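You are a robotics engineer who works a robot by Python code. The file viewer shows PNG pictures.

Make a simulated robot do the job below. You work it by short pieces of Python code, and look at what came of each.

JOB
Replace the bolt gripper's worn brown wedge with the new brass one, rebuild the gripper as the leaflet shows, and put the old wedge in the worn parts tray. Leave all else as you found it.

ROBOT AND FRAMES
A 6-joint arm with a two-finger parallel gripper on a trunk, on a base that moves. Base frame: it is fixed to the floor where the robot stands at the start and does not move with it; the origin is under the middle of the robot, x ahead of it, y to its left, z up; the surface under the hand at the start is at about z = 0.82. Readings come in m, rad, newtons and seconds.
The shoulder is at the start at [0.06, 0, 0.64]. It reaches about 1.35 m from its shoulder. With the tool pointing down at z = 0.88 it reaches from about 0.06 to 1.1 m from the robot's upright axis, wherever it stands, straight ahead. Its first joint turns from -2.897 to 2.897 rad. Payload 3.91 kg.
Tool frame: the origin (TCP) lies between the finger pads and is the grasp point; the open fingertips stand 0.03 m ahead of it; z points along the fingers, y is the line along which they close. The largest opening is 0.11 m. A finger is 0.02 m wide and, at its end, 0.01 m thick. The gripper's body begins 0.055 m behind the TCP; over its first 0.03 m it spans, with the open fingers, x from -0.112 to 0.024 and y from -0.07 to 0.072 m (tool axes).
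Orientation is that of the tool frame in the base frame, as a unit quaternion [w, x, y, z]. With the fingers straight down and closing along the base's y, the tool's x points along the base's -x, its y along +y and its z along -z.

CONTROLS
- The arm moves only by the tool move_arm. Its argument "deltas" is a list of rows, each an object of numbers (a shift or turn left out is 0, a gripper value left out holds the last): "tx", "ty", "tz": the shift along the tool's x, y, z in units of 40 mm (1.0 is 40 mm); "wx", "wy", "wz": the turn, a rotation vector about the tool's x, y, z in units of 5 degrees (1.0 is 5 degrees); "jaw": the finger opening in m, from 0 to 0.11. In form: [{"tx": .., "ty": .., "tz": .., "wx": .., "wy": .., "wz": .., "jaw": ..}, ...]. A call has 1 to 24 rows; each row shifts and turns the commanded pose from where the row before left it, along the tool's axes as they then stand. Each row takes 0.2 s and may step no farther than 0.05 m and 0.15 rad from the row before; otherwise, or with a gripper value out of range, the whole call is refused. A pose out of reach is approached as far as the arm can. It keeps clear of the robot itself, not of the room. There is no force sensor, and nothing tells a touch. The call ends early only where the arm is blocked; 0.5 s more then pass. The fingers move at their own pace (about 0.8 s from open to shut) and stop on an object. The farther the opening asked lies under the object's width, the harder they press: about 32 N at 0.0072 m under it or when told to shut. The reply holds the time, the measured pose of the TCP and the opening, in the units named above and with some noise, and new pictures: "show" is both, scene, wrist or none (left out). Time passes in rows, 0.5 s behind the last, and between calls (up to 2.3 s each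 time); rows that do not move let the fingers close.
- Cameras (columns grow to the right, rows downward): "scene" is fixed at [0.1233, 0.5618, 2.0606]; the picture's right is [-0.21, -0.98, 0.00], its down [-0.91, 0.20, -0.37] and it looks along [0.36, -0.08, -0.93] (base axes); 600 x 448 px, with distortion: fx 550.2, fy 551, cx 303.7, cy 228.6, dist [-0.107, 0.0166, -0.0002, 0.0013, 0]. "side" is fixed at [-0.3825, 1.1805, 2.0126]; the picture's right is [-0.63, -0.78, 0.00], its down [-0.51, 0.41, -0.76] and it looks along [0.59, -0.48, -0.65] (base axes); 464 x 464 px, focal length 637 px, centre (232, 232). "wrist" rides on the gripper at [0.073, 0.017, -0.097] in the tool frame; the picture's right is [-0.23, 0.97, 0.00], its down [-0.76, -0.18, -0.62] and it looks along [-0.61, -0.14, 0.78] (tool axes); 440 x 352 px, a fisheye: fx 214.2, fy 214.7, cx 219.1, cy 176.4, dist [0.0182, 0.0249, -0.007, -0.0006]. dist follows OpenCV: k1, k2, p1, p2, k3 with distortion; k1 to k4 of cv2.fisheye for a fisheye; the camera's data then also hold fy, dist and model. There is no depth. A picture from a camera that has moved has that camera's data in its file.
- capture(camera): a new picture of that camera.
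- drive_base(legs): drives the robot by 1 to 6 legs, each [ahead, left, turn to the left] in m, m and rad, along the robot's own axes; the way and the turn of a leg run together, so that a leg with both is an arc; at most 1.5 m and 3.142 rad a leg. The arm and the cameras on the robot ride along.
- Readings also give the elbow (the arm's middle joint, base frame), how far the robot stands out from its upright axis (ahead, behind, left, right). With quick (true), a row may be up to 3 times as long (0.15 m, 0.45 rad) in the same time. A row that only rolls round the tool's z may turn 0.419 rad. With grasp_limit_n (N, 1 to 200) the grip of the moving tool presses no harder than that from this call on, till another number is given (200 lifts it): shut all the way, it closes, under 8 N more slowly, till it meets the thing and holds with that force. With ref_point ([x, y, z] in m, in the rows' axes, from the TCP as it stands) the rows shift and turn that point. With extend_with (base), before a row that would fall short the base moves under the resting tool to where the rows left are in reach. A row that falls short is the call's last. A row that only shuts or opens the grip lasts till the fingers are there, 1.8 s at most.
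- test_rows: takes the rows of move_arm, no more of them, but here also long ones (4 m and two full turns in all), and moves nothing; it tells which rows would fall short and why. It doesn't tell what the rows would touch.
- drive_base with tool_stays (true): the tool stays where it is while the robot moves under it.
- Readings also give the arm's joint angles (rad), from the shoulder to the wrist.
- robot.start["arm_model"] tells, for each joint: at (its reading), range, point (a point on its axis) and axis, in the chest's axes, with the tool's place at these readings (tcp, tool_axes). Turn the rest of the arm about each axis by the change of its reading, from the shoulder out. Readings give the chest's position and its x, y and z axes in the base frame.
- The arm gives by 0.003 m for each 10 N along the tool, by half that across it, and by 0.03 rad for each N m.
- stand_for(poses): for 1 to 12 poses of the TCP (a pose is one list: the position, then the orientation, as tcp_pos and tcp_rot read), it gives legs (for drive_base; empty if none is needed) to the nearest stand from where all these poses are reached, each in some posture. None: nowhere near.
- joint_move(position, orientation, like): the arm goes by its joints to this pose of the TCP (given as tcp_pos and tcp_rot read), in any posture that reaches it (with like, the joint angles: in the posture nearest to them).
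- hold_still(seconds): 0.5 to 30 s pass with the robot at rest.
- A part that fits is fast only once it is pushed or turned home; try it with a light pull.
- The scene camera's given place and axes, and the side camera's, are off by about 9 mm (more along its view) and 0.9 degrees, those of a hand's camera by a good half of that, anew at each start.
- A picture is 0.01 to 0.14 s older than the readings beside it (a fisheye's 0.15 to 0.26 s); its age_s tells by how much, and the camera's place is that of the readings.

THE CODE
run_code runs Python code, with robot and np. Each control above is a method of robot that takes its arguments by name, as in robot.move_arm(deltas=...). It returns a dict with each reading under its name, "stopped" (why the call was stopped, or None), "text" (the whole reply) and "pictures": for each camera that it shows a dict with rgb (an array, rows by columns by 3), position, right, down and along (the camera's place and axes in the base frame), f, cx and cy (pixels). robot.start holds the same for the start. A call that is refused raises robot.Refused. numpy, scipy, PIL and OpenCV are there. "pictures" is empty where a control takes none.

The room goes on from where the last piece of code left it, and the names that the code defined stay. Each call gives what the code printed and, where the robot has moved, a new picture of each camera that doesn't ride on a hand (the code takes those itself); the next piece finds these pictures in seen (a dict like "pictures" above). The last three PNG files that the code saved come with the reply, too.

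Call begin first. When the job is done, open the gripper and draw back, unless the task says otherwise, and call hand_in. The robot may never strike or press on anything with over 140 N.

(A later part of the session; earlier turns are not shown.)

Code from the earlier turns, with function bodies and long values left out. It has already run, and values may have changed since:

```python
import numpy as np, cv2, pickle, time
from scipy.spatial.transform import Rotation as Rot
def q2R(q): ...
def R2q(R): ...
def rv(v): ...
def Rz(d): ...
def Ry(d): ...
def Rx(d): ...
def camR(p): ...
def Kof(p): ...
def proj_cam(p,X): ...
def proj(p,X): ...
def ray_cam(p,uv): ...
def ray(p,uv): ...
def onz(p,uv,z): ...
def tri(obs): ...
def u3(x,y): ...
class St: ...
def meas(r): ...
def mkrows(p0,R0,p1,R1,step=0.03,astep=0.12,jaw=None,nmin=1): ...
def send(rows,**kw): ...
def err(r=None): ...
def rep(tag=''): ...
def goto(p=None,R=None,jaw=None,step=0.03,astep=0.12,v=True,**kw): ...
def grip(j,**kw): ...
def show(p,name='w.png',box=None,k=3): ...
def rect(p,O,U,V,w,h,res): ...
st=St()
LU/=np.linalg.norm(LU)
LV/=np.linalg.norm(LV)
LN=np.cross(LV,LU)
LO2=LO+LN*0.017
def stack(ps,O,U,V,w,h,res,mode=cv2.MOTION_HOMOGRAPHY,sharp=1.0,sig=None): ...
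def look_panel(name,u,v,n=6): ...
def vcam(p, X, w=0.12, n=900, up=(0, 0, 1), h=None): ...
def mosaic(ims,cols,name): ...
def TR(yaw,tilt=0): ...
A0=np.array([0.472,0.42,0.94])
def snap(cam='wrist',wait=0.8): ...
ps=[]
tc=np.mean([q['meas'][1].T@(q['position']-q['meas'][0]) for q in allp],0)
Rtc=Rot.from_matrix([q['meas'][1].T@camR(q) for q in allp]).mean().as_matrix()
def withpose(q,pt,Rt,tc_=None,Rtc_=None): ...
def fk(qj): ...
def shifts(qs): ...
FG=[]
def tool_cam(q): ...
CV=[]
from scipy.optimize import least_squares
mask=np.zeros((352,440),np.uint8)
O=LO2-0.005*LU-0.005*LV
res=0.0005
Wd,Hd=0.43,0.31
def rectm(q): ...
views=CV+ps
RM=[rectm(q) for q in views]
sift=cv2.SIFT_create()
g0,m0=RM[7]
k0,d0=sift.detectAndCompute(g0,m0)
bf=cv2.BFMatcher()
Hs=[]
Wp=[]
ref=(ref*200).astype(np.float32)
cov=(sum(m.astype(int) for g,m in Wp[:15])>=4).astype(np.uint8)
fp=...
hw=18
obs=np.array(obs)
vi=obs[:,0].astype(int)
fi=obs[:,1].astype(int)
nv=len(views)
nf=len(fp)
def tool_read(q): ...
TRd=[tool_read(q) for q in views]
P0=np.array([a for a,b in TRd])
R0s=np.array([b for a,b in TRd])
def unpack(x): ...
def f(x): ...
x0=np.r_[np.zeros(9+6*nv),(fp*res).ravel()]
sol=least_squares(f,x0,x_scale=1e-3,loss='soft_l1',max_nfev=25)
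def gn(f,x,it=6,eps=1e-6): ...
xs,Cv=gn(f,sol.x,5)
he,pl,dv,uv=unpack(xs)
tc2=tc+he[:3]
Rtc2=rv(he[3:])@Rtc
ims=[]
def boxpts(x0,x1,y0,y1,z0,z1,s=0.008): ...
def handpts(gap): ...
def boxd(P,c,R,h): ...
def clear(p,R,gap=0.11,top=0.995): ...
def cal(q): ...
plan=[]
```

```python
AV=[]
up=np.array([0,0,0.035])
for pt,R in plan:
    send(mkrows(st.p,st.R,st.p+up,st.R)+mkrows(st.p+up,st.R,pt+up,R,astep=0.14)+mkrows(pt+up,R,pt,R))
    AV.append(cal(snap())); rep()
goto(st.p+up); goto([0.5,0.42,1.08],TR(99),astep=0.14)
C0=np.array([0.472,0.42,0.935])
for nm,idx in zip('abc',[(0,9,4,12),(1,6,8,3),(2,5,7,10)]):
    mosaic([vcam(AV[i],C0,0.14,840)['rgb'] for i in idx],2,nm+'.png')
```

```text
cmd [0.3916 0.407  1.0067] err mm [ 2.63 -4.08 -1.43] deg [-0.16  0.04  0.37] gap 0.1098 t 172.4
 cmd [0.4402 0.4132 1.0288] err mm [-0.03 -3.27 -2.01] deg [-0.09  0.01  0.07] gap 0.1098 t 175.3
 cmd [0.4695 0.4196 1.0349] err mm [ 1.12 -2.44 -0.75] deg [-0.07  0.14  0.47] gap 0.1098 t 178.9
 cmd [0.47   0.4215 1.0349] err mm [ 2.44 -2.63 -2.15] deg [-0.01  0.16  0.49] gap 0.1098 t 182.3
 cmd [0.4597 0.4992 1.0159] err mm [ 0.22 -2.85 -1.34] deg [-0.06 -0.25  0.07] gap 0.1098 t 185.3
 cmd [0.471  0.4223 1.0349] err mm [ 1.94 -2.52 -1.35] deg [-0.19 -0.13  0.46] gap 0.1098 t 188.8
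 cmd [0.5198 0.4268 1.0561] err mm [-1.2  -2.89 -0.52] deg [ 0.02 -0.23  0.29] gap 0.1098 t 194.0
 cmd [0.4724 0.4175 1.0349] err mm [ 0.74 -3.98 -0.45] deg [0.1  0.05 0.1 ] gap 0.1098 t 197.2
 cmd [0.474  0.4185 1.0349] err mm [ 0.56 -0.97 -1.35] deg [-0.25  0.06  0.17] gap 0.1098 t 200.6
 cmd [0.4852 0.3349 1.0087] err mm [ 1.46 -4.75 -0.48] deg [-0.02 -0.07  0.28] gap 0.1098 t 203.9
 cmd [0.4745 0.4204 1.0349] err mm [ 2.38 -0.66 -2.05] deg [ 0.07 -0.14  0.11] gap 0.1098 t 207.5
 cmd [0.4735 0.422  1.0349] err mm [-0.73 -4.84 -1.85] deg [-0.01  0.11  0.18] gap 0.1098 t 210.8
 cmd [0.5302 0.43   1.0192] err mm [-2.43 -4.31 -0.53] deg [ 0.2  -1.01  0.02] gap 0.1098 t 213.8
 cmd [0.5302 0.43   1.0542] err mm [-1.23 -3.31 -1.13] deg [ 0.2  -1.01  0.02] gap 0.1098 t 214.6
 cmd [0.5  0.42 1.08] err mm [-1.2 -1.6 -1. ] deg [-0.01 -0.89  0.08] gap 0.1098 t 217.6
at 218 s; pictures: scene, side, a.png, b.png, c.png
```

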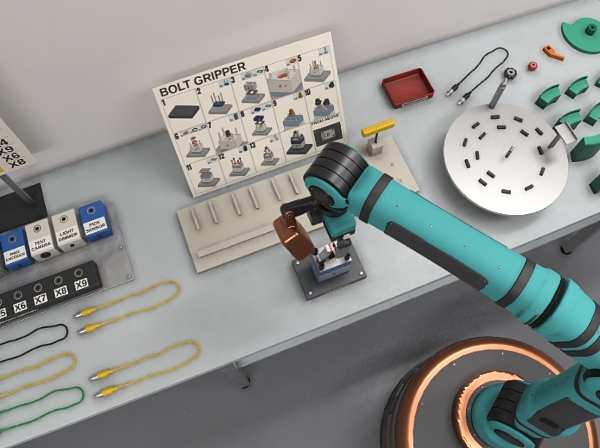

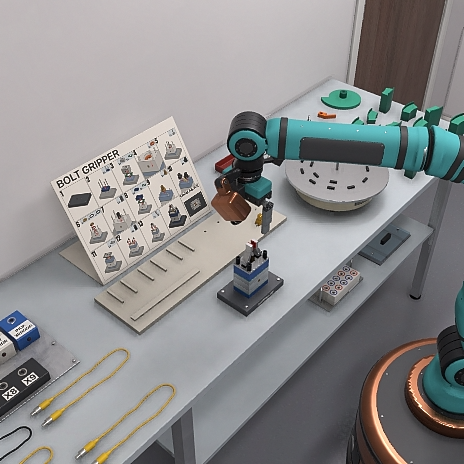

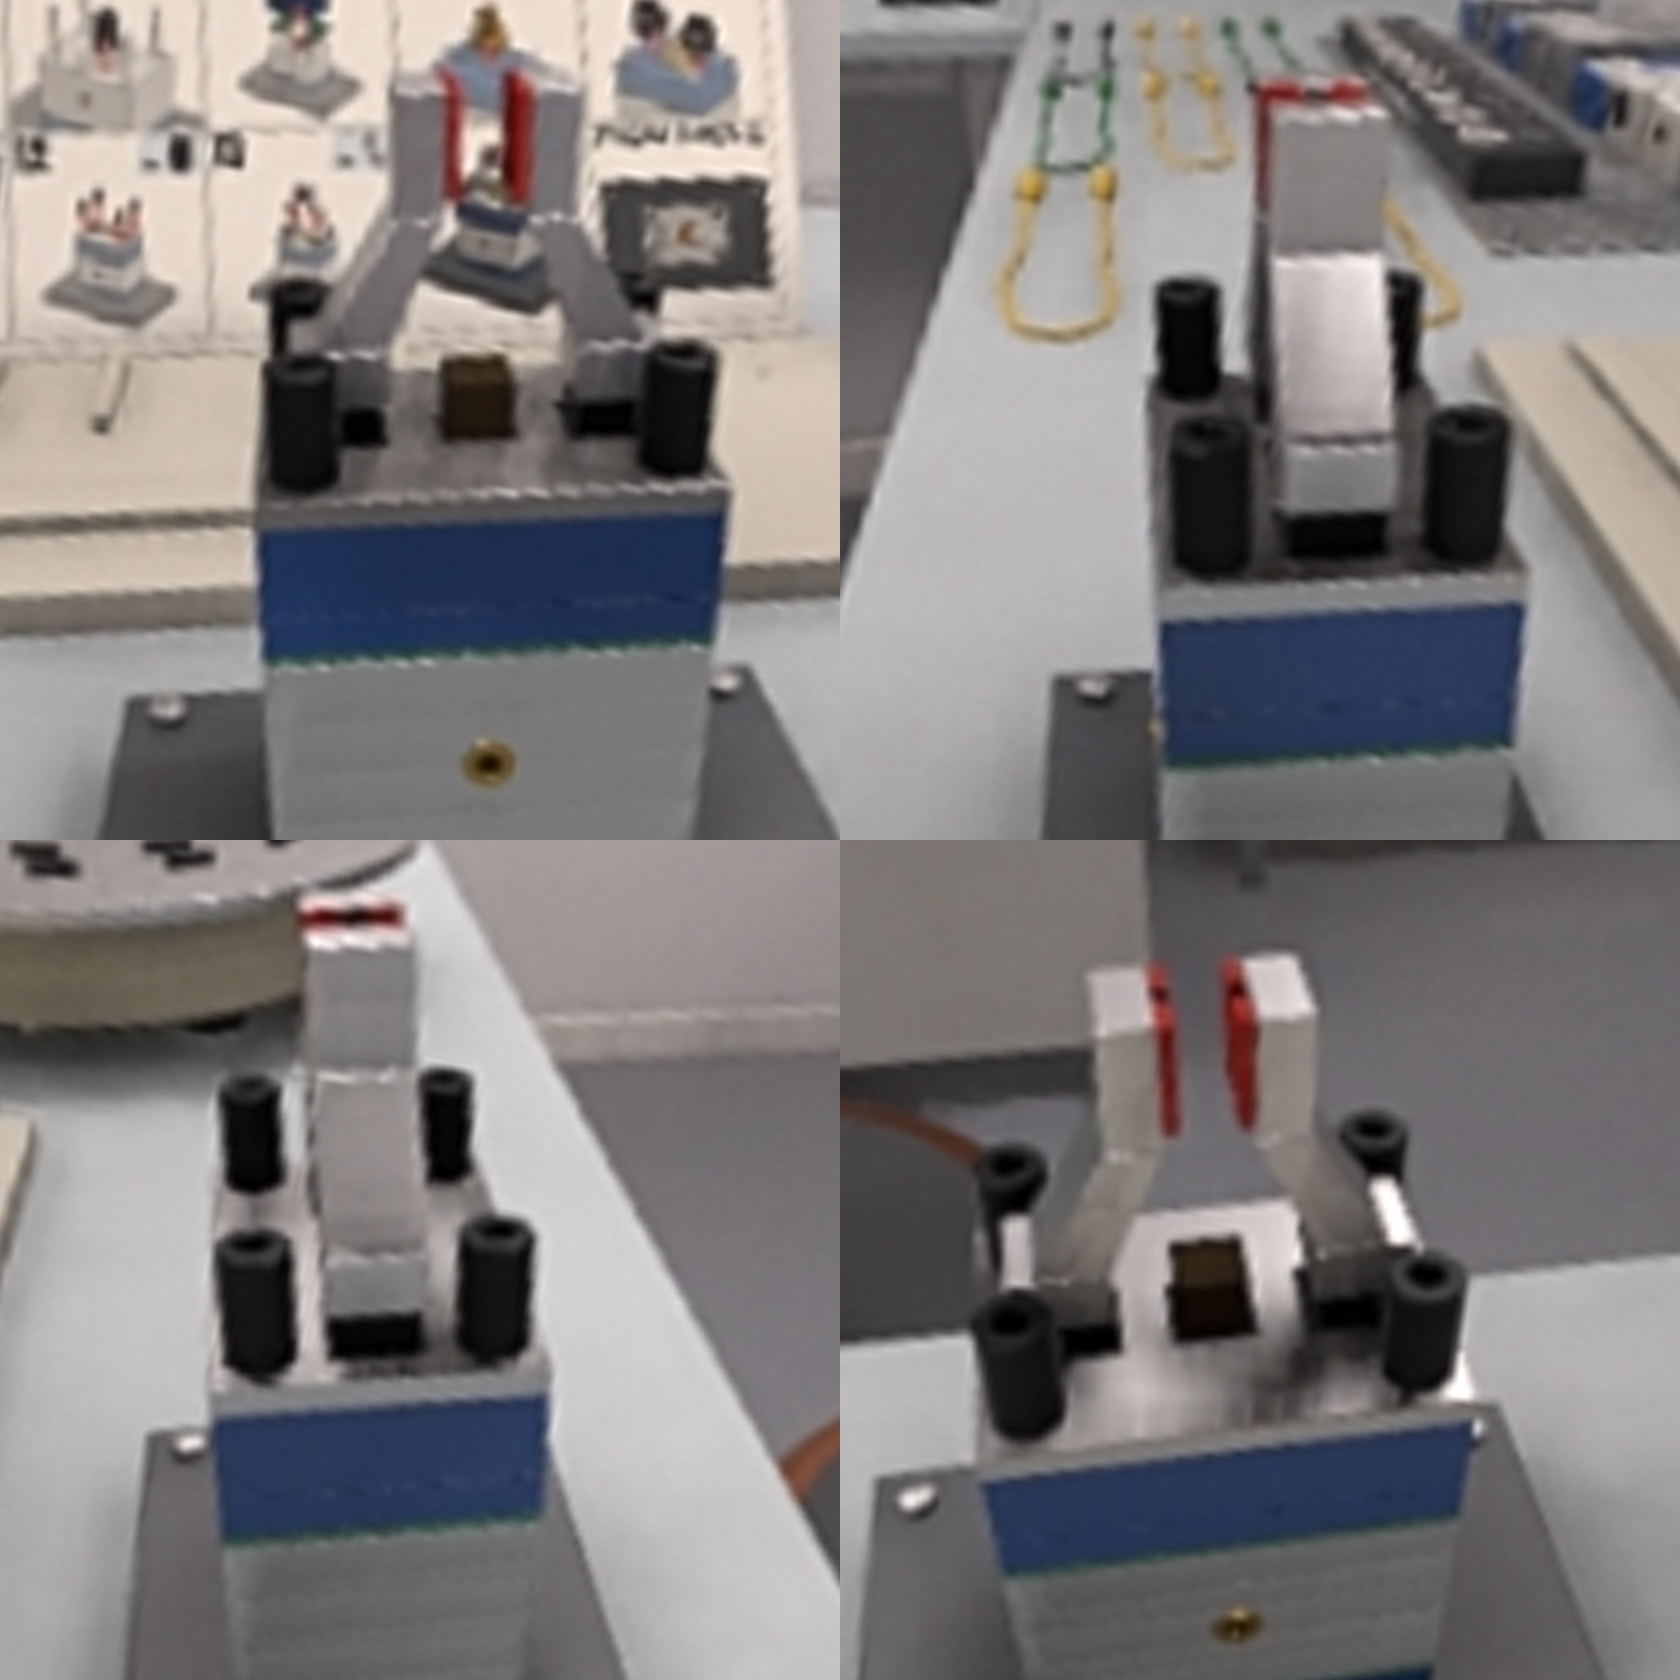

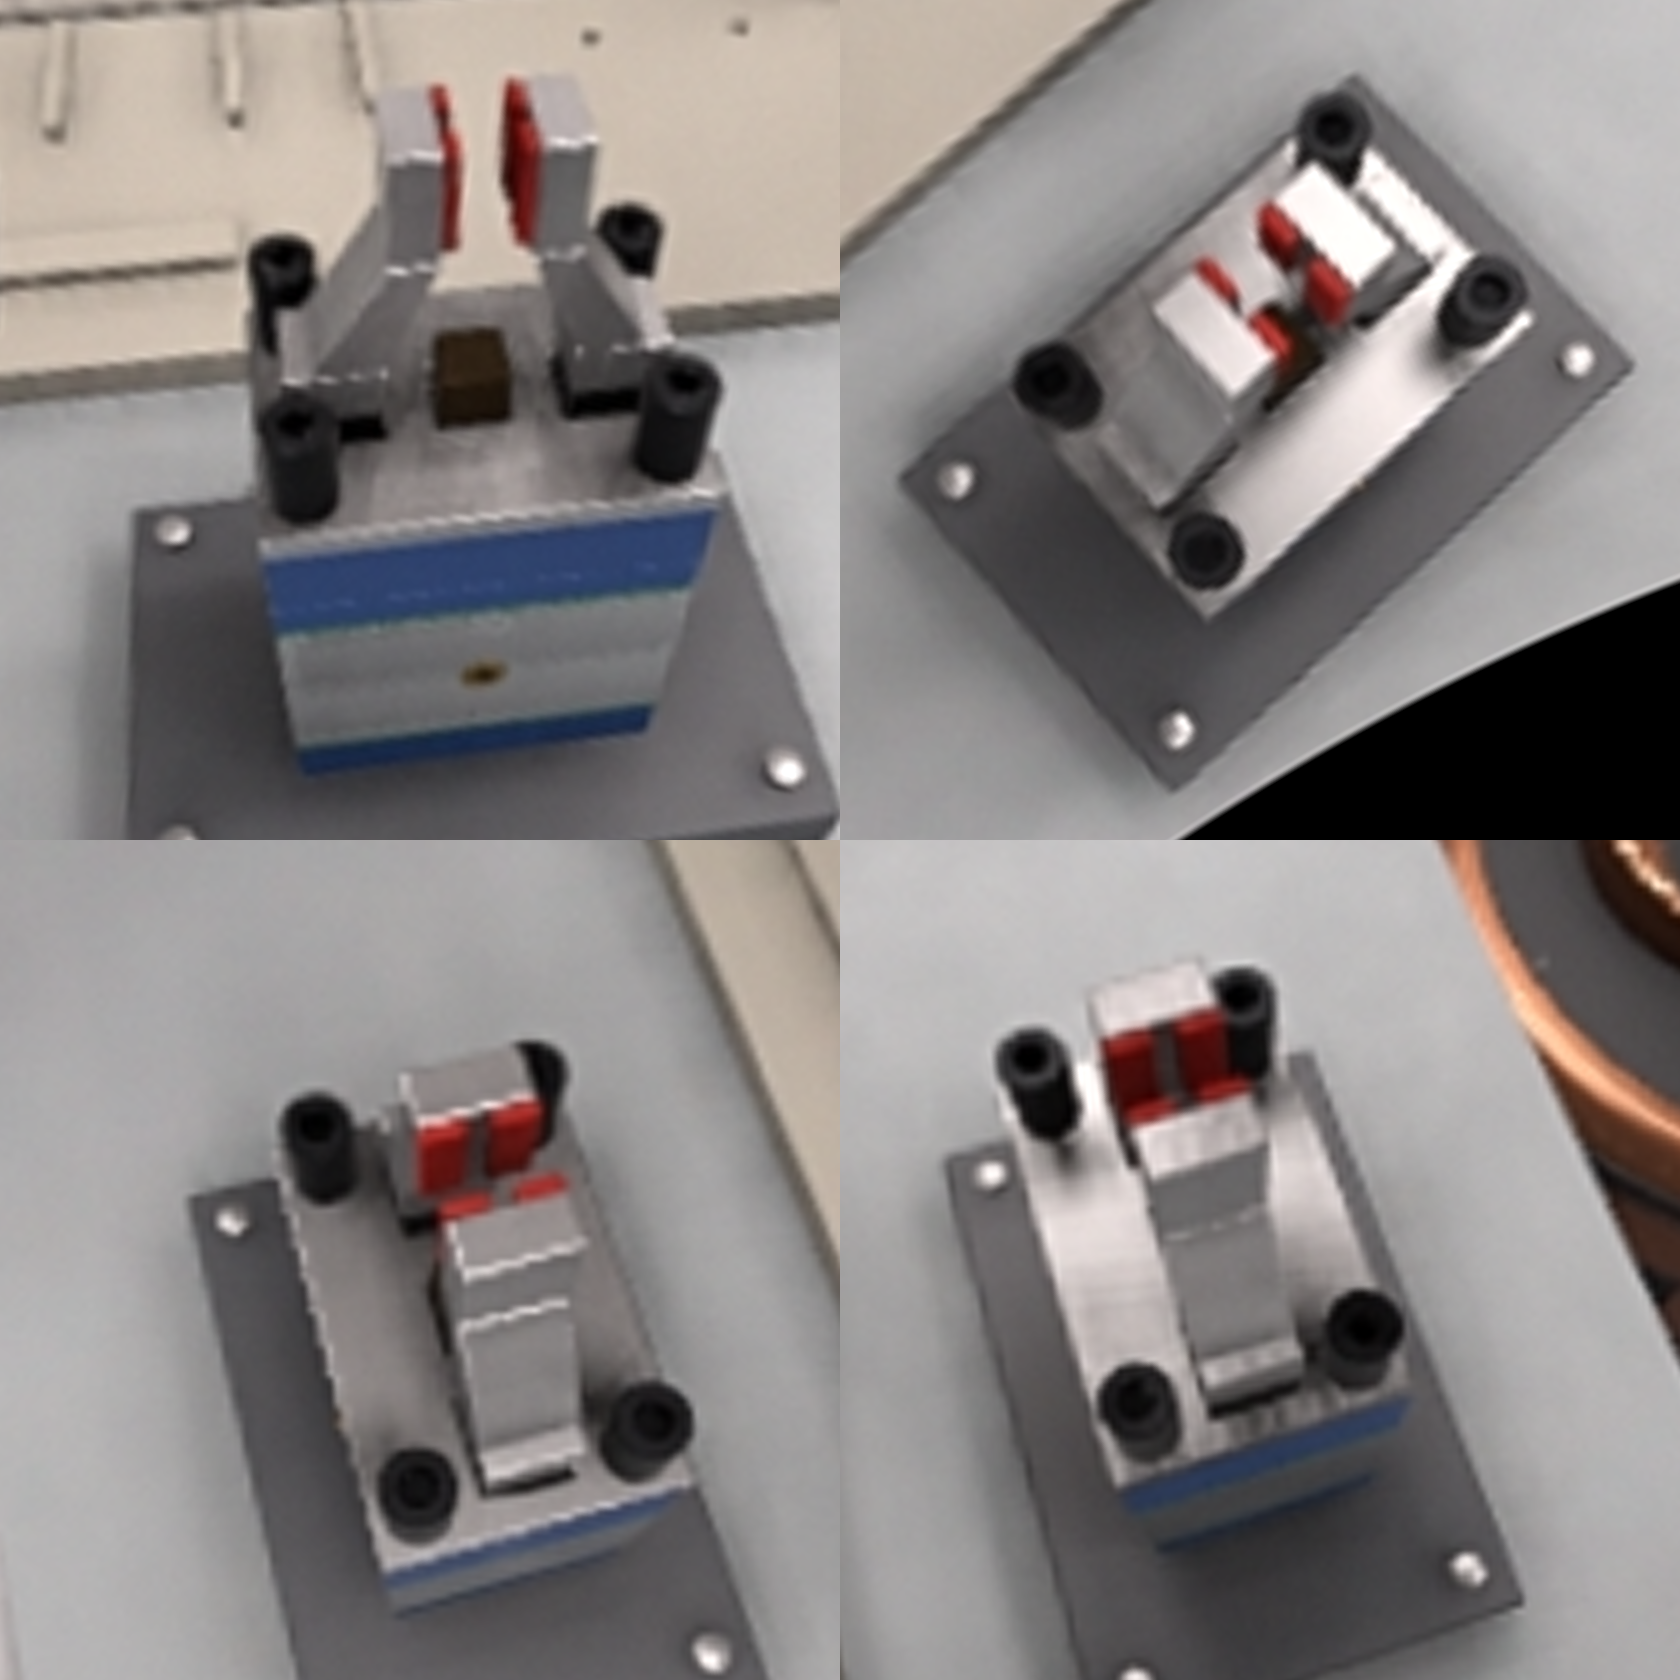

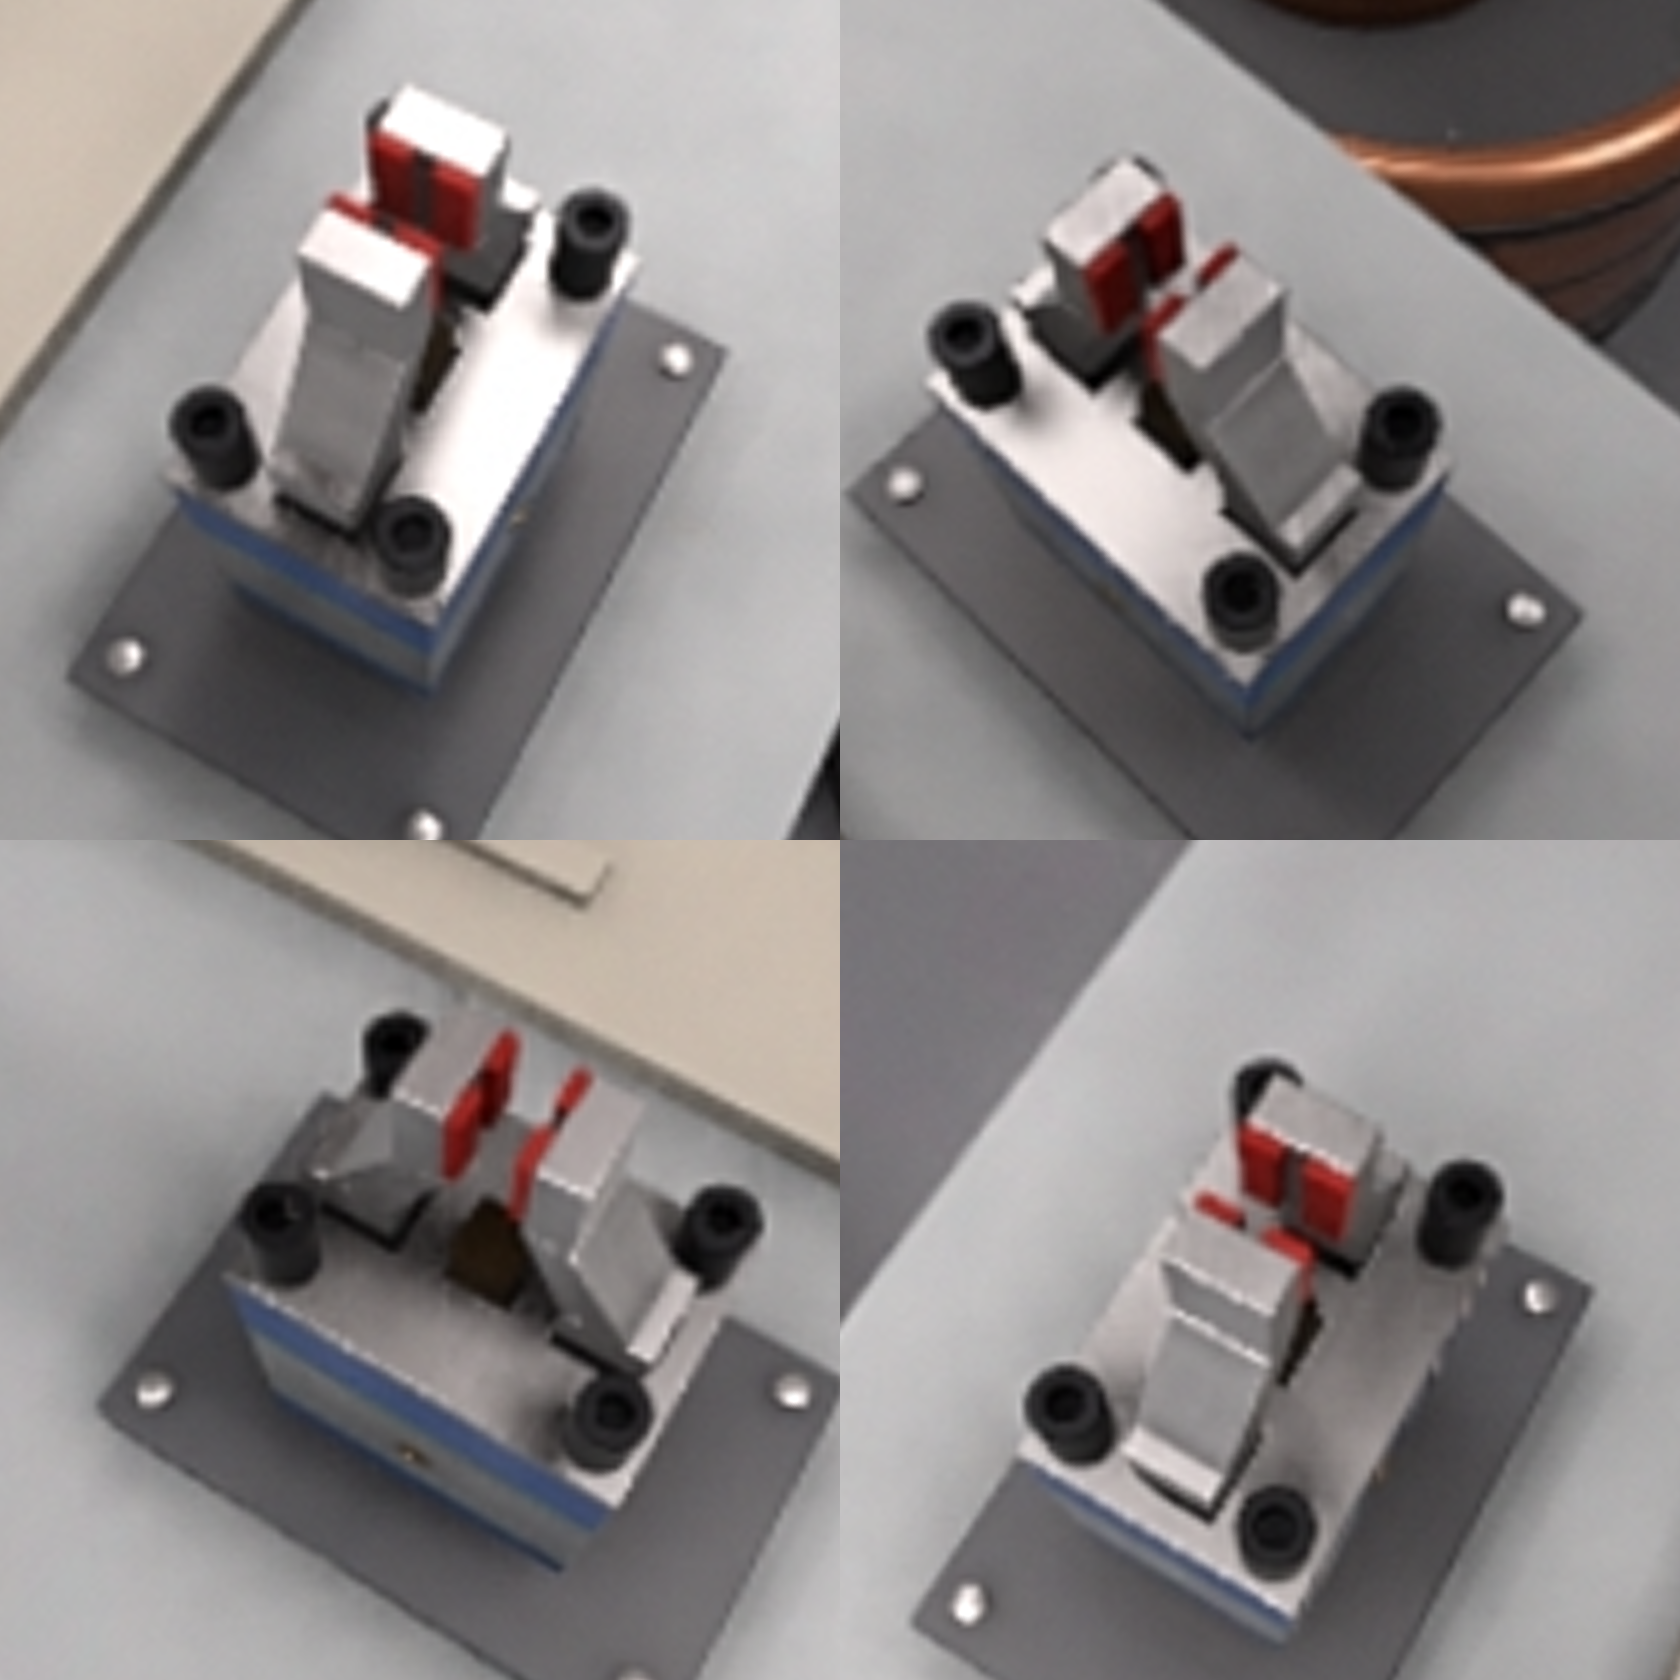

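```python
V={i:vcam(AV[i],C0,0.14,840) for i in range(13)}
def T_(name,*o):
    X,e=tri([(V[i],(x%840,y%840)) for i,x,y in o]); print(name,X,np.array(e).ravel()); return X
NL=T_('NL',(1,297,420),(6,1205,552),(8,315,1124),(3,1365,1325),(0,300,366))
NR=T_('NR',(1,685,380),(6,1490,290),(8,417,1487),(3,1245,995),(0,682,350))
FL=T_('FL',(1,281,258),(6,1047,378),(3,1137,1393),(12,1428,1273))
FR=T_('FR',(1,630,222),(6,1333,125),(8,652,1415),(3,1030,1057),(12,1008,1318))
cen=(NL+NR+FL+FR)/4; b=(NL-NR+FL-FR); yawA=np.degrees(np.arctan2(-b[0],b[1])); print(cen,yawA,np.linalg.norm(b)/2,np.linalg.norm(FL-NL+FR-NR)/2)
RA=Rz(yawA); AC=np.array([cen[0],cen[1],0])
def loc(X): return np.round((X-AC)@RA*1000,1)
for n,o in [('cover NL',[(1,262,541),(0,257,510),(6,1207,618),(2,437,622)]),('cover NR',[(1,722,491),(0,730,485),(6,1533,320),(8,388,1570),(9,1157,586)]),
 ('plate FL',[(6,898,485),(1,132,510),(2,68,675),(0,127,698)]),('plate NR',[(6,1635,363),(2,728,347),(5,1587,615)][:2]),('plate FR',[(6,1352,72),(0,748,665),(3,945,1155)]),
 ('jawL top outer near',[(1,383,158),(0,390,92),(2,405,305),(6,1228,396)]),('jawR top outer near',[(1,597,138),(0,582,84),(8,463,1273),(6,1395,247)]),
 ('jawL knee',[(1,388,272),(0,390,224),(2,395,367)]),('wedge top near L',[(1,438,368),(0,445,376)]),('wedge top near R',[(1,508,362),(0,513,373)]),
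 ('blue bot NL',[(1,279,638),(0,267,668)]),('blue top NL',[(1,265,562),(0,259,535)]),('blue top NR',[(1,717,510),(0,727,511),(9,1160,620)]),('base NL',[(1,303,776),(2,430,695)])]:
    print(loc(T_(n,*o)))
```

```text
NL [0.4582 0.4384 0.9505] [-2.2  3.6  3.5 -4.6  5.5  4.1  4.7 -0.7 -7.3 -3.8]
NR [0.4676 0.3792 0.9509] [-1.5  2.8  3.2 -0.8  3.8  2.4  1.2 -0.5 -4.5 -1.9]
FL [0.4935 0.4443 0.9517] [-2.7 -4.2  4.8 -2.2  4.3  4.5 -2.6  2.2]
FR [0.5031 0.3854 0.9519] [-3.6 -1.   2.1 -0.6  6.3  3.4  5.4 -2.   3.9  1. ]
[0.4806 0.4118 0.9512] 9.157749349216127 0.05975393696479563 0.03597728599147755
cover NL [0.4496 0.4443 0.9298] [ 0.8  5.4 -6.  -3.6  4.4 -5.  -2.6  0.2]
[-25.5  37.  929.8]
cover NR [0.4612 0.3707 0.9315] [-1.6  0.7 -4.2 -5.6  2.5 -1.6 -2.2  0.1 -0.7  6.4]
[-25.7 -37.5 931.5]
plate FL [0.5165 0.493  0.8406] [ 1.5 -6.3 -0.   2.6  2.   1.3 -5.2 -1.9]
[ 48.4  74.4 840.6]
plate NR [0.444  0.3313 0.8422] [-0.2 -0.1  0.2  0. ]
[-48.9 -73.7 842.2]
plate FR [0.5414 0.3463 0.8401] [ 3.8 -0.7 -1.7 -0.6 -0.8  2.1]
[ 49.6 -74.3 840.1]
jawL top outer near [0.4711 0.4247 0.9896] [ 0.7  5.9 -2.6 -4.1 -3.6  0.8  3.8 -3.5]
[ -7.3  14.2 989.6]
jawR top outer near [0.4751 0.3968 0.9905] [-2.6  5.1 -5.9 -4.5  4.3  5.   5.  -1.3]
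[ -7.8 -14.  990.5]
jawL knee [0.4724 0.4248 0.9683] [-1.4  1.  -1.   0.3  0.8 -2.7]
[ -6.   14.1 968.3]
wedge top near L [0.4793 0.4167 0.9398] [ 2.6 -0.2 -2.6  0.2]
[ -0.5   5.  939.8]
wedge top near R [0.4806 0.4051 0.9402] [ 2.  -0.2 -2.   0.2]
[ -1.   -6.7 940.2]
blue bot NL [0.4503 0.444  0.899 ] [ 2.8 -0.4 -3.1  0.1]
[-24.8  36.5 899. ]
blue top NL [0.4502 0.444  0.9243] [ 3.3 -0.4 -3.5  0.1]
[-24.9  36.6 924.3]
blue top NR [0.4611 0.3704 0.9265] [-0.3 -0.5 -2.2 -3.7 -3.1  4.7]
[-25.8 -37.8 926.5]
base NL [0.4493 0.4445 0.8403] [-0.8  0.5  0.1 -0.8]
[-25.7  37.3 840.3]
at 218 s; pictures: none, as the robot has not moved
```

```python
lib3 = r'''
from scipy.ndimage import map_coordinates
# primitives in world coords (m). Box: centre c, rotation R, half h.  Cyl: base centre c, axis z of R, radius r, height h
def Box(c,R,h,edges='sil',tag=''): return dict(t='box',c=np.array(c,float),R=R,h=np.array(h,float),edges=edges,tag=tag)
def Cyl(c,r,h,R=np.eye(3),edges='sil',tag=''): return dict(t='cyl',c=np.array(c,float),R=R,r=r,h=h,edges=edges,tag=tag)
def Seg(a,b,tag='',n=None): return dict(t='seg',a=np.array(a,float),b=np.array(b,float),tag=tag,n=n)
def Circ(c,r,R=np.eye(3),tag=''): return dict(t='circ',c=np.array(c,float),r=r,R=R,tag=tag)
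def hit(o,cam,X,grow=0.0,eps=0.0012):
    d=X-cam; Ln=np.linalg.norm(d,axis=1); d=d/Ln[:,None]; o0=(cam-o['c'])@o['R']; d=d@o['R']; d=np.where(np.abs(d)<1e-9,1e-9,d)
    if o['t']=='box':
        h=o['h']+grow; t1=(-h-o0)/d; t2=(h-o0)/d; tn=np.minimum(t1,t2).max(1); tf=np.maximum(t1,t2).min(1)
    else:
        a=d[:,0]**2+d[:,1]**2; b=o0[0]*d[:,0]+o0[1]*d[:,1]; c=o0[0]**2+o0[1]**2-(o['r']+grow)**2; D=b*b-a*c; s=np.sqrt(np.maximum(D,0))
        t1=(-grow-o0[2])/d[:,2]; t2=(o['h']+grow-o0[2])/d[:,2]
        tn=np.maximum((-b-s)/a,np.minimum(t1,t2)); tf=np.where(D>0,np.minimum((-b+s)/a,np.maximum(t1,t2)),-1)
    return (tn<tf)&(tf>0)&(tn<Ln-eps)
def samples(M,cam,plan=None,ds=0.002):
    # returns points, tangents, owner; plan freezes the choice of edges
    P=[];T=[];W=[]; new=plan is None
    if new: plan=[]
    for k,o in enumerate(M):
        if new: plan.append([])
        if o['t']=='box':
            if new and o['edges']:
                lc=(cam-o['c'])@o['R']
                for ax in range(3):
                    u,v=(ax+1)%3,(ax+2)%3
                    for su in(-1,1):
                        for sv in(-1,1):
                            f1=su*lc[u]>o['h'][u]; f2=sv*lc[v]>o['h'][v]
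                            ok=(f1!=f2) or (o['edges']=='all' and f1)
                            if o['edges']=='vert': ok=ok and ax==2
                            if o['edges']=='top': ok=ok and ((u==2 and su>0) or (v==2 and sv>0))
                            if o['edges']=='nobot': ok=ok and not ((u==2 and su<0) or (v==2 and sv<0))
                            if ok: plan[k].append((ax,su,sv,max(2,int(2*o['h'][ax]/ds))))
            for ax,su,sv,n in plan[k]:
                u,v=(ax+1)%3,(ax+2)%3; L=np.zeros((n,3)); L[:,u]=su*o['h'][u]; L[:,v]=sv*o['h'][v]; L[:,ax]=np.linspace(-1,1,n+2)[1:-1]*o['h'][ax]
                P.append(L@o['R'].T+o['c']); T.append(np.tile(o['R'][:,ax],(n,1))); W+= [k]*n
        elif o['t']=='cyl':
            if not o['edges']: continue
            lc=(cam-o['c'])@o['R']; ph=np.arctan2(lc[1],lc[0]); rr=np.hypot(lc[0],lc[1]); da=np.arccos(min(1,o['r']/max(rr,1e-9)))
            if new: plan[k]=max(2,int(o['h']/ds*1.5))
            n=plan[k]
            for s in(-1,1):
                L=np.c_[np.full(n,o['r']*np.cos(ph+s*da)),np.full(n,o['r']*np.sin(ph+s*da)),np.linspace(0,o['h'],n+2)[1:-1]]
                P.append(L@o['R'].T+o['c']); T.append(np.tile(o['R'][:,2],(n,1))); W+=[k]*n
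            arcs=[(np.linspace(ph+da,ph+2*np.pi-da,12),o['h'])] if o['edges']!='bot' else []
            if o['edges'] in('all','bot'): arcs.append((np.linspace(ph-da,ph+da,10),0))
            for an,z in arcs:
                L=np.c_[o['r']*np.cos(an),o['r']*np.sin(an),np.full(len(an),z)]; P.append(L@o['R'].T+o['c']); T.append(np.c_[-np.sin(an),np.cos(an),0*an]@o['R'].T); W+=[k]*len(an)
        elif o['t']=='seg':
            if new:
                plan[k]=max(2,int(np.linalg.norm(o['b']-o['a'])/ds))
                if o['n'] is not None:
                    d=cam-(o['a']+o['b'])/2
                    if d@o['n']<0.15*np.linalg.norm(d): plan[k]=0
            n=plan[k]
            if n:
                s=np.linspace(0,1,n+2)[1:-1,None]; P.append(o['a']+s*(o['b']-o['a'])); t=o['b']-o['a']; T.append(np.tile(t/np.linalg.norm(t),(n,1))); W+=[k]*n
        elif o['t']=='circ':
            an=np.linspace(0,2*np.pi,16,endpoint=False)
            P.append(np.c_[o['r']*np.cos(an),o['r']*np.sin(an),0*an]@o['R'].T+o['c']); T.append(np.c_[-np.sin(an),np.cos(an),0*an]@o['R'].T); W+=[k]*16
    return np.vstack(P),np.vstack(T),np.array(W),plan
def handprims(q):
    p,R,g=q['tp'],q['tR'],q['gap']; o=[Box(p+R@[0,0,-0.09],R,[0.026,0.08,0.036],None,'hand')]
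    for s in(-1,1):
        o.append(Box(p+R@[0,s*(g/2+0.0055),0.015],R,[0.010,0.0055,0.015],None,'hand'))
        o.append(Box(p+R@[0,s*(g/2+0.009),-0.023],R,[0.011,0.009,0.033],None,'hand'))
    return o
def visible(M,q,P,W,extra=()):
    cam=q['position']; ok=np.ones(len(P),bool)
    for k,o in enumerate(list(M)+list(extra)):
        if o['t'] in('box','cyl'):
            if o.get('tag','').startswith('hull'): ok&=~hit(o,cam,P,-0.0004); continue
            ok&=~(hit(o,cam,P,0.0012,0.008)&(W!=k)); ok&=~hit(o,cam,P,-0.0004)
    uv=proj(q,P); ok&=(uv[:,1]>4)&(uv[:,1]<240)&(uv[:,0]>4)&(uv[:,0]<435)&(np.hypot(uv[:,0]-219,uv[:,1]-176)<240)
    return ok
def findedges(q,P,T,rad=2.5,thr=5):
    if 'lin' not in q: q['lin']=cv2.GaussianBlur(q['rgb'].astype(np.float32),(0,0),0.5)
    uv=proj(q,P); t=proj(q,P+T*1e-4)-uv; t/=np.linalg.norm(t,axis=1,keepdims=True)+1e-12; n=np.c_[-t[:,1],t[:,0]]
    s=np.arange(-rad-1,rad+1.001,0.125); prof=0
    for a in(-0.8,0,0.8):
        xy=uv[:,None]+s[None,:,None]*n[:,None]+a*t[:,None]
        prof=prof+cv2.remap(q['lin'],xy[...,0].astype(np.float32),xy[...,1].astype(np.float32),cv2.INTER_CUBIC)/3
    g=np.linalg.norm(prof[:,8:]-prof[:,:-8],axis=2)/np.sqrt(3); ss=s[4:-4]
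    pk=(g[:,1:-1]>=g[:,2:])&(g[:,1:-1]>g[:,:-2]); sc=np.where(pk,g[:,1:-1]*np.exp(-0.5*(ss[1:-1]/rad)**2),0); i=sc.argmax(1)+1; r=np.arange(len(P))
    a,b,c=g[r,i-1],g[r,i],g[r,i+1]; off=ss[i]+0.125*0.5*(a-c)/np.minimum(a-2*b+c,-1e-6)
    ok=(sc.max(1)>thr)&(np.abs(off)<rad)
    return uv+off[:,None]*n,n,ok,np.minimum(1,b/20)
def moved(q,d):
    # d: tool translation (3) [+ rotation (3), about tcp]
    Rt=q['tR'] if len(d)==3 else rv(d[3:6])@q['tR']
    o=withpose(q,q['tp']+d[:3],Rt,HE[0],HE[1]); o['tp']=q['tp']+d[:3]; o['tR']=Rt; return o
def overlay(q,M,X,w=0.12,n=840,extra=(),h=None,vis=True,ds=0.001,col=(0,255,0),up=(0,0,1)):
    v=vcam(q,X,w,n,h=h,up=up); im=v['rgb'].copy()
    if len(M):
        P,T,W,_=samples(M,q['position'],ds=ds)
        if vis: P=P[visible(M,q,P,W,extra)]
        for u in proj(v,P):
            if abs(u).max()<5000: cv2.circle(im,(int(round(u[0])),int(round(u[1]))),1,col,-1)
    return im
def fitmodel(model,x0,sx,qs,sp=0.0005,sr=0.001,rads=(3,2,1.5,1.2),sig=0.35,v=True,hefit=None,extra=lambda q:[]):
    # joint fit of model parameters (prior sd sx) and tool poses of the pictures
    nx=len(x0); nv=len(qs); z=np.r_[x0,np.zeros(6*nv+6)]; z0=z.copy()
    sd=np.r_[sx,np.tile([sp]*3+[sr]*3,nv),hefit if hefit is not None else [1e-9]*6]
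    def cam(i,z):
        q=qs[i]; d=z[nx+6*i:nx+6*i+6]; Rt=rv(d[3:])@q['tR']; o=withpose(q,q['tp']+d[:3],Rt,HE[0]+z[-6:-3],rv(z[-3:])@HE[1]); o['tp']=q['tp']+d[:3]; o['tR']=Rt; return o
    for rad in rads:
        M=model(z[:nx]); D=[]
        for i in range(nv):
            c=cam(i,z); P,T,W,pl=samples(M,c['position']); ok=visible(M,c,P,W,handprims(c)+list(extra(c)))
            e,n,g,w=findedges(c,P,T,rad); qs[i]['lin']=c['lin']; ok&=g; D.append((pl,ok,e[ok],n[ok],w[ok]))
        def res(i,z,M):
            c=cam(i,z); pl,ok,e,n,w=D[i]; P=samples(M,c['position'],pl)[0][ok]
            return ((proj(c,P)-e)*n).sum(1)*w
        for it in range(2):
            M=model(z[:nx]); r=[res(i,z,M) for i in range(nv)]; off=np.cumsum([0]+[len(a) for a in r]); r0=np.concatenate(r); J=np.zeros((len(r0),len(z)))
            for j in range(len(z)):
                if sd[j]<1e-8: continue
                zz=z.copy(); zz[j]+=1e-6; Mj=model(zz[:nx]) if j<nx else M
                for i in (range(nv) if (j<nx or j>=nx+6*nv) else [(j-nx)//6]): J[off[i]:off[i+1],j]=(res(i,zz,Mj)-r[i])/1e-6
            w=1/(1+(r0/(0.25*rad))**2)/sig**2/2
            H=(J*w[:,None]).T@J*np.outer(sd,sd)+np.eye(len(z)); g=(J.T@(w*r0))*sd+(z-z0)/sd
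            z=z-sd*np.linalg.solve(H,g)
    s=sd*np.sqrt(np.diag(np.linalg.inv(H)))
    if v: print('n',len(r0),'mad px %.2f'%np.median(np.abs(r0)))
    return dict(x=z[:nx],sx=s[:nx],d=z[nx:-6].reshape(nv,6),sdd=s[nx:-6].reshape(nv,6),he=z[-6:],she=s[-6:],cams=[cam(i,z) for i in range(nv)],n=len(r0),mad=np.median(np.abs(r0)))
'''
open('lib3.py','w').write(lib3); exec(lib3)
HE=[tc2,Rtc2]
names='cx cy yaw pa pb zp ha hb z1 z2 z3 z4 na nb nr zn jw j0 j1 zj'.split()
xa=np.array([0.4806,0.4118,np.radians(9.16),.049,.0742,.8407,.0252,.0372,.852,.899,.926,.931,.018,.03,.0058,.951,.008,.0065,.0142,.990])
def asm_model(x,nuts=(0,1,2,3),jaws=(-1,1),cover=True):
    d=dict(zip(names,x)); R=Rz(np.degrees(d['yaw'])); c=np.array([d['cx'],d['cy'],0]); Wp=lambda a,b,z:c+R@[a,b,z]
    M=[Box(Wp(0,0,d['zp']-.01),R,[d['pa'],d['pb'],.01],'top','plate')]
    zt=d['z4'] if cover else d['z3']
    M.append(Box(Wp(0,0,(d['zp']+zt)/2),R,[d['ha'],d['hb'],(zt-d['zp'])/2],'nobot','hull'))
    cs=[(-1,-1),(-1,1),(1,1),(1,-1)]
    for i in range(4):
        (a0,b0),(a1,b1)=cs[i],cs[(i+1)%4]; n=R@np.array([a0+a1,b0+b1,0])/2
        for z in ('zp','z1','z2','z3'): M.append(Seg(Wp(a0*d['ha'],b0*d['hb'],d[z]),Wp(a1*d['ha'],b1*d['hb'],d[z]),z,n))
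    for i in nuts: M.append(Cyl(Wp(cs[i][0]*d['na'],cs[i][1]*d['nb'],d['z4']),d['nr'],d['zn']-d['z4'],edges='all',tag='nut'))
    for s in jaws:
        M.append(Box(Wp(0,s*(d['j0']+d['j1'])/2,d['zj']-.011),R,[d['jw'],(d['j1']-d['j0'])/2,.011],'nobot','jaw'))
        M.append(Box(Wp(0,s*.0055,d['zj']-.011),R,[d['jw'],.0015,.011],None))
        M.append(Box(Wp(0,s*.017,.956),R@Rx(s*27),[d['jw'],.005,.014],None))
        M.append(Box(Wp(0,s*.023,.939),R,[d['jw'],.009,.008],None))
    M.append(Box(Wp(0,0,.935),R,[.006,.006,.008],None))
    return M
sx=np.r_[[.002,.002,.01],[.001]*17]
t0=time.time()
F=fitmodel(asm_model,xa,sx,AV,hefit=[.00033,.00026,.0012,.00076,.0007,.0025]); print(time.time()-t0)
print({n:(round(a*1000,2),round(b*1000,2)) for n,a,b in zip(names,F['x'],F['sx'])}); print(np.degrees(F['x'][2]))
print('he',F['he']*1000,F['she']*1000); print(np.round(F['d']*1000,2)); print(np.round(F['sdd'][:3]*1000,2))
M=asm_model(F['x'])
mosaic([overlay(F['cams'][i],M,[.48,.412,.93],0.15) for i in (0,9,1,8)],2,'a.png')
```

```text
n 6760 mad px 0.13
14.352898836135864
{'cx': (np.float64(480.94), np.float64(0.14)), 'cy': (np.float64(411.92), np.float64(0.14)), 'yaw': (np.float64(164.67), np.float64(0.95)), 'pa': (np.float64(49.76), np.float64(0.16)), 'pb': (np.float64(74.61), np.float64(0.23)), 'zp': (np.float64(840.47), np.float64(0.39)), 'ha': (np.float64(25.53), np.float64(0.08)), 'hb': (np.float64(37.68), np.float64(0.12)), 'z1': (np.float64(855.19), np.float64(0.35)), 'z2': (np.float64(900.64), np.float64(0.29)), 'z3': (np.float64(925.93), np.float64(0.29)), 'z4': (np.float64(931.24), np.float64(0.3)), 'na': (np.float64(17.91), np.float64(0.06)), 'nb': (np.float64(29.89), np.float64(0.09)), 'nr': (np.float64(5.69), np.float64(0.02)), 'zn': (np.float64(950.21), np.float64(0.31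)), 'jw': (np.float64(7.78), np.float64(0.05)), 'j0': (np.float64(6.69), np.float64(0.05)), 'j1': (np.float64(14.16), np.float64(0.06)), 'zj': (np.float64(989.73), np.float64(0.38))}
9.434762542124254
he [ 0.3408 -0.2229  0.7612  0.2635 -1.4514 -2.3398] [0.2249 0.1529 0.7294 0.351  0.4484 0.8825]
[[-0.66  0.94  1.1   0.74  0.46  0.26]
 [ 0.24  0.38 -0.07  0.61 -0.22  0.16]
 [ 0.38 -0.44 -0.32 -0.98 -0.84  0.08]
 [-0.43  0.1   0.26 -0.06  0.34  0.3 ]
 [-1.34 -0.06 -0.11  0.31  1.74 -0.36]
 [-0.22  0.15 -0.2  -1.68  0.04 -0.44]
 [ 0.46 -0.2  -0.12 -0.27  0.64  0.3 ]
 [-0.31  0.54  0.18  0.52 -0.99 -0.37]
 [ 0.92 -0.04 -0.3  -0.03  1.34  0.09]
 [ 0.15 -0.78 -0.32 -0.22 -1.08  0.11]
 [ 0.07 -0.42  0.2   0.21  0.04 -0.1 ]
 [ 0.67  0.04 -0.46  0.52  0.49 -0.44]
 [ 0.06 -0.2  -0.77 -0.82  0.26  0.42]]
[[0.27 0.21 0.18 0.65 0.85 0.88]
 [0.23 0.2  0.2  0.58 0.8  0.84]
 [0.22 0.21 0.23 0.7  0.69 0.79]]
at 218 s; pictures: a.png
```

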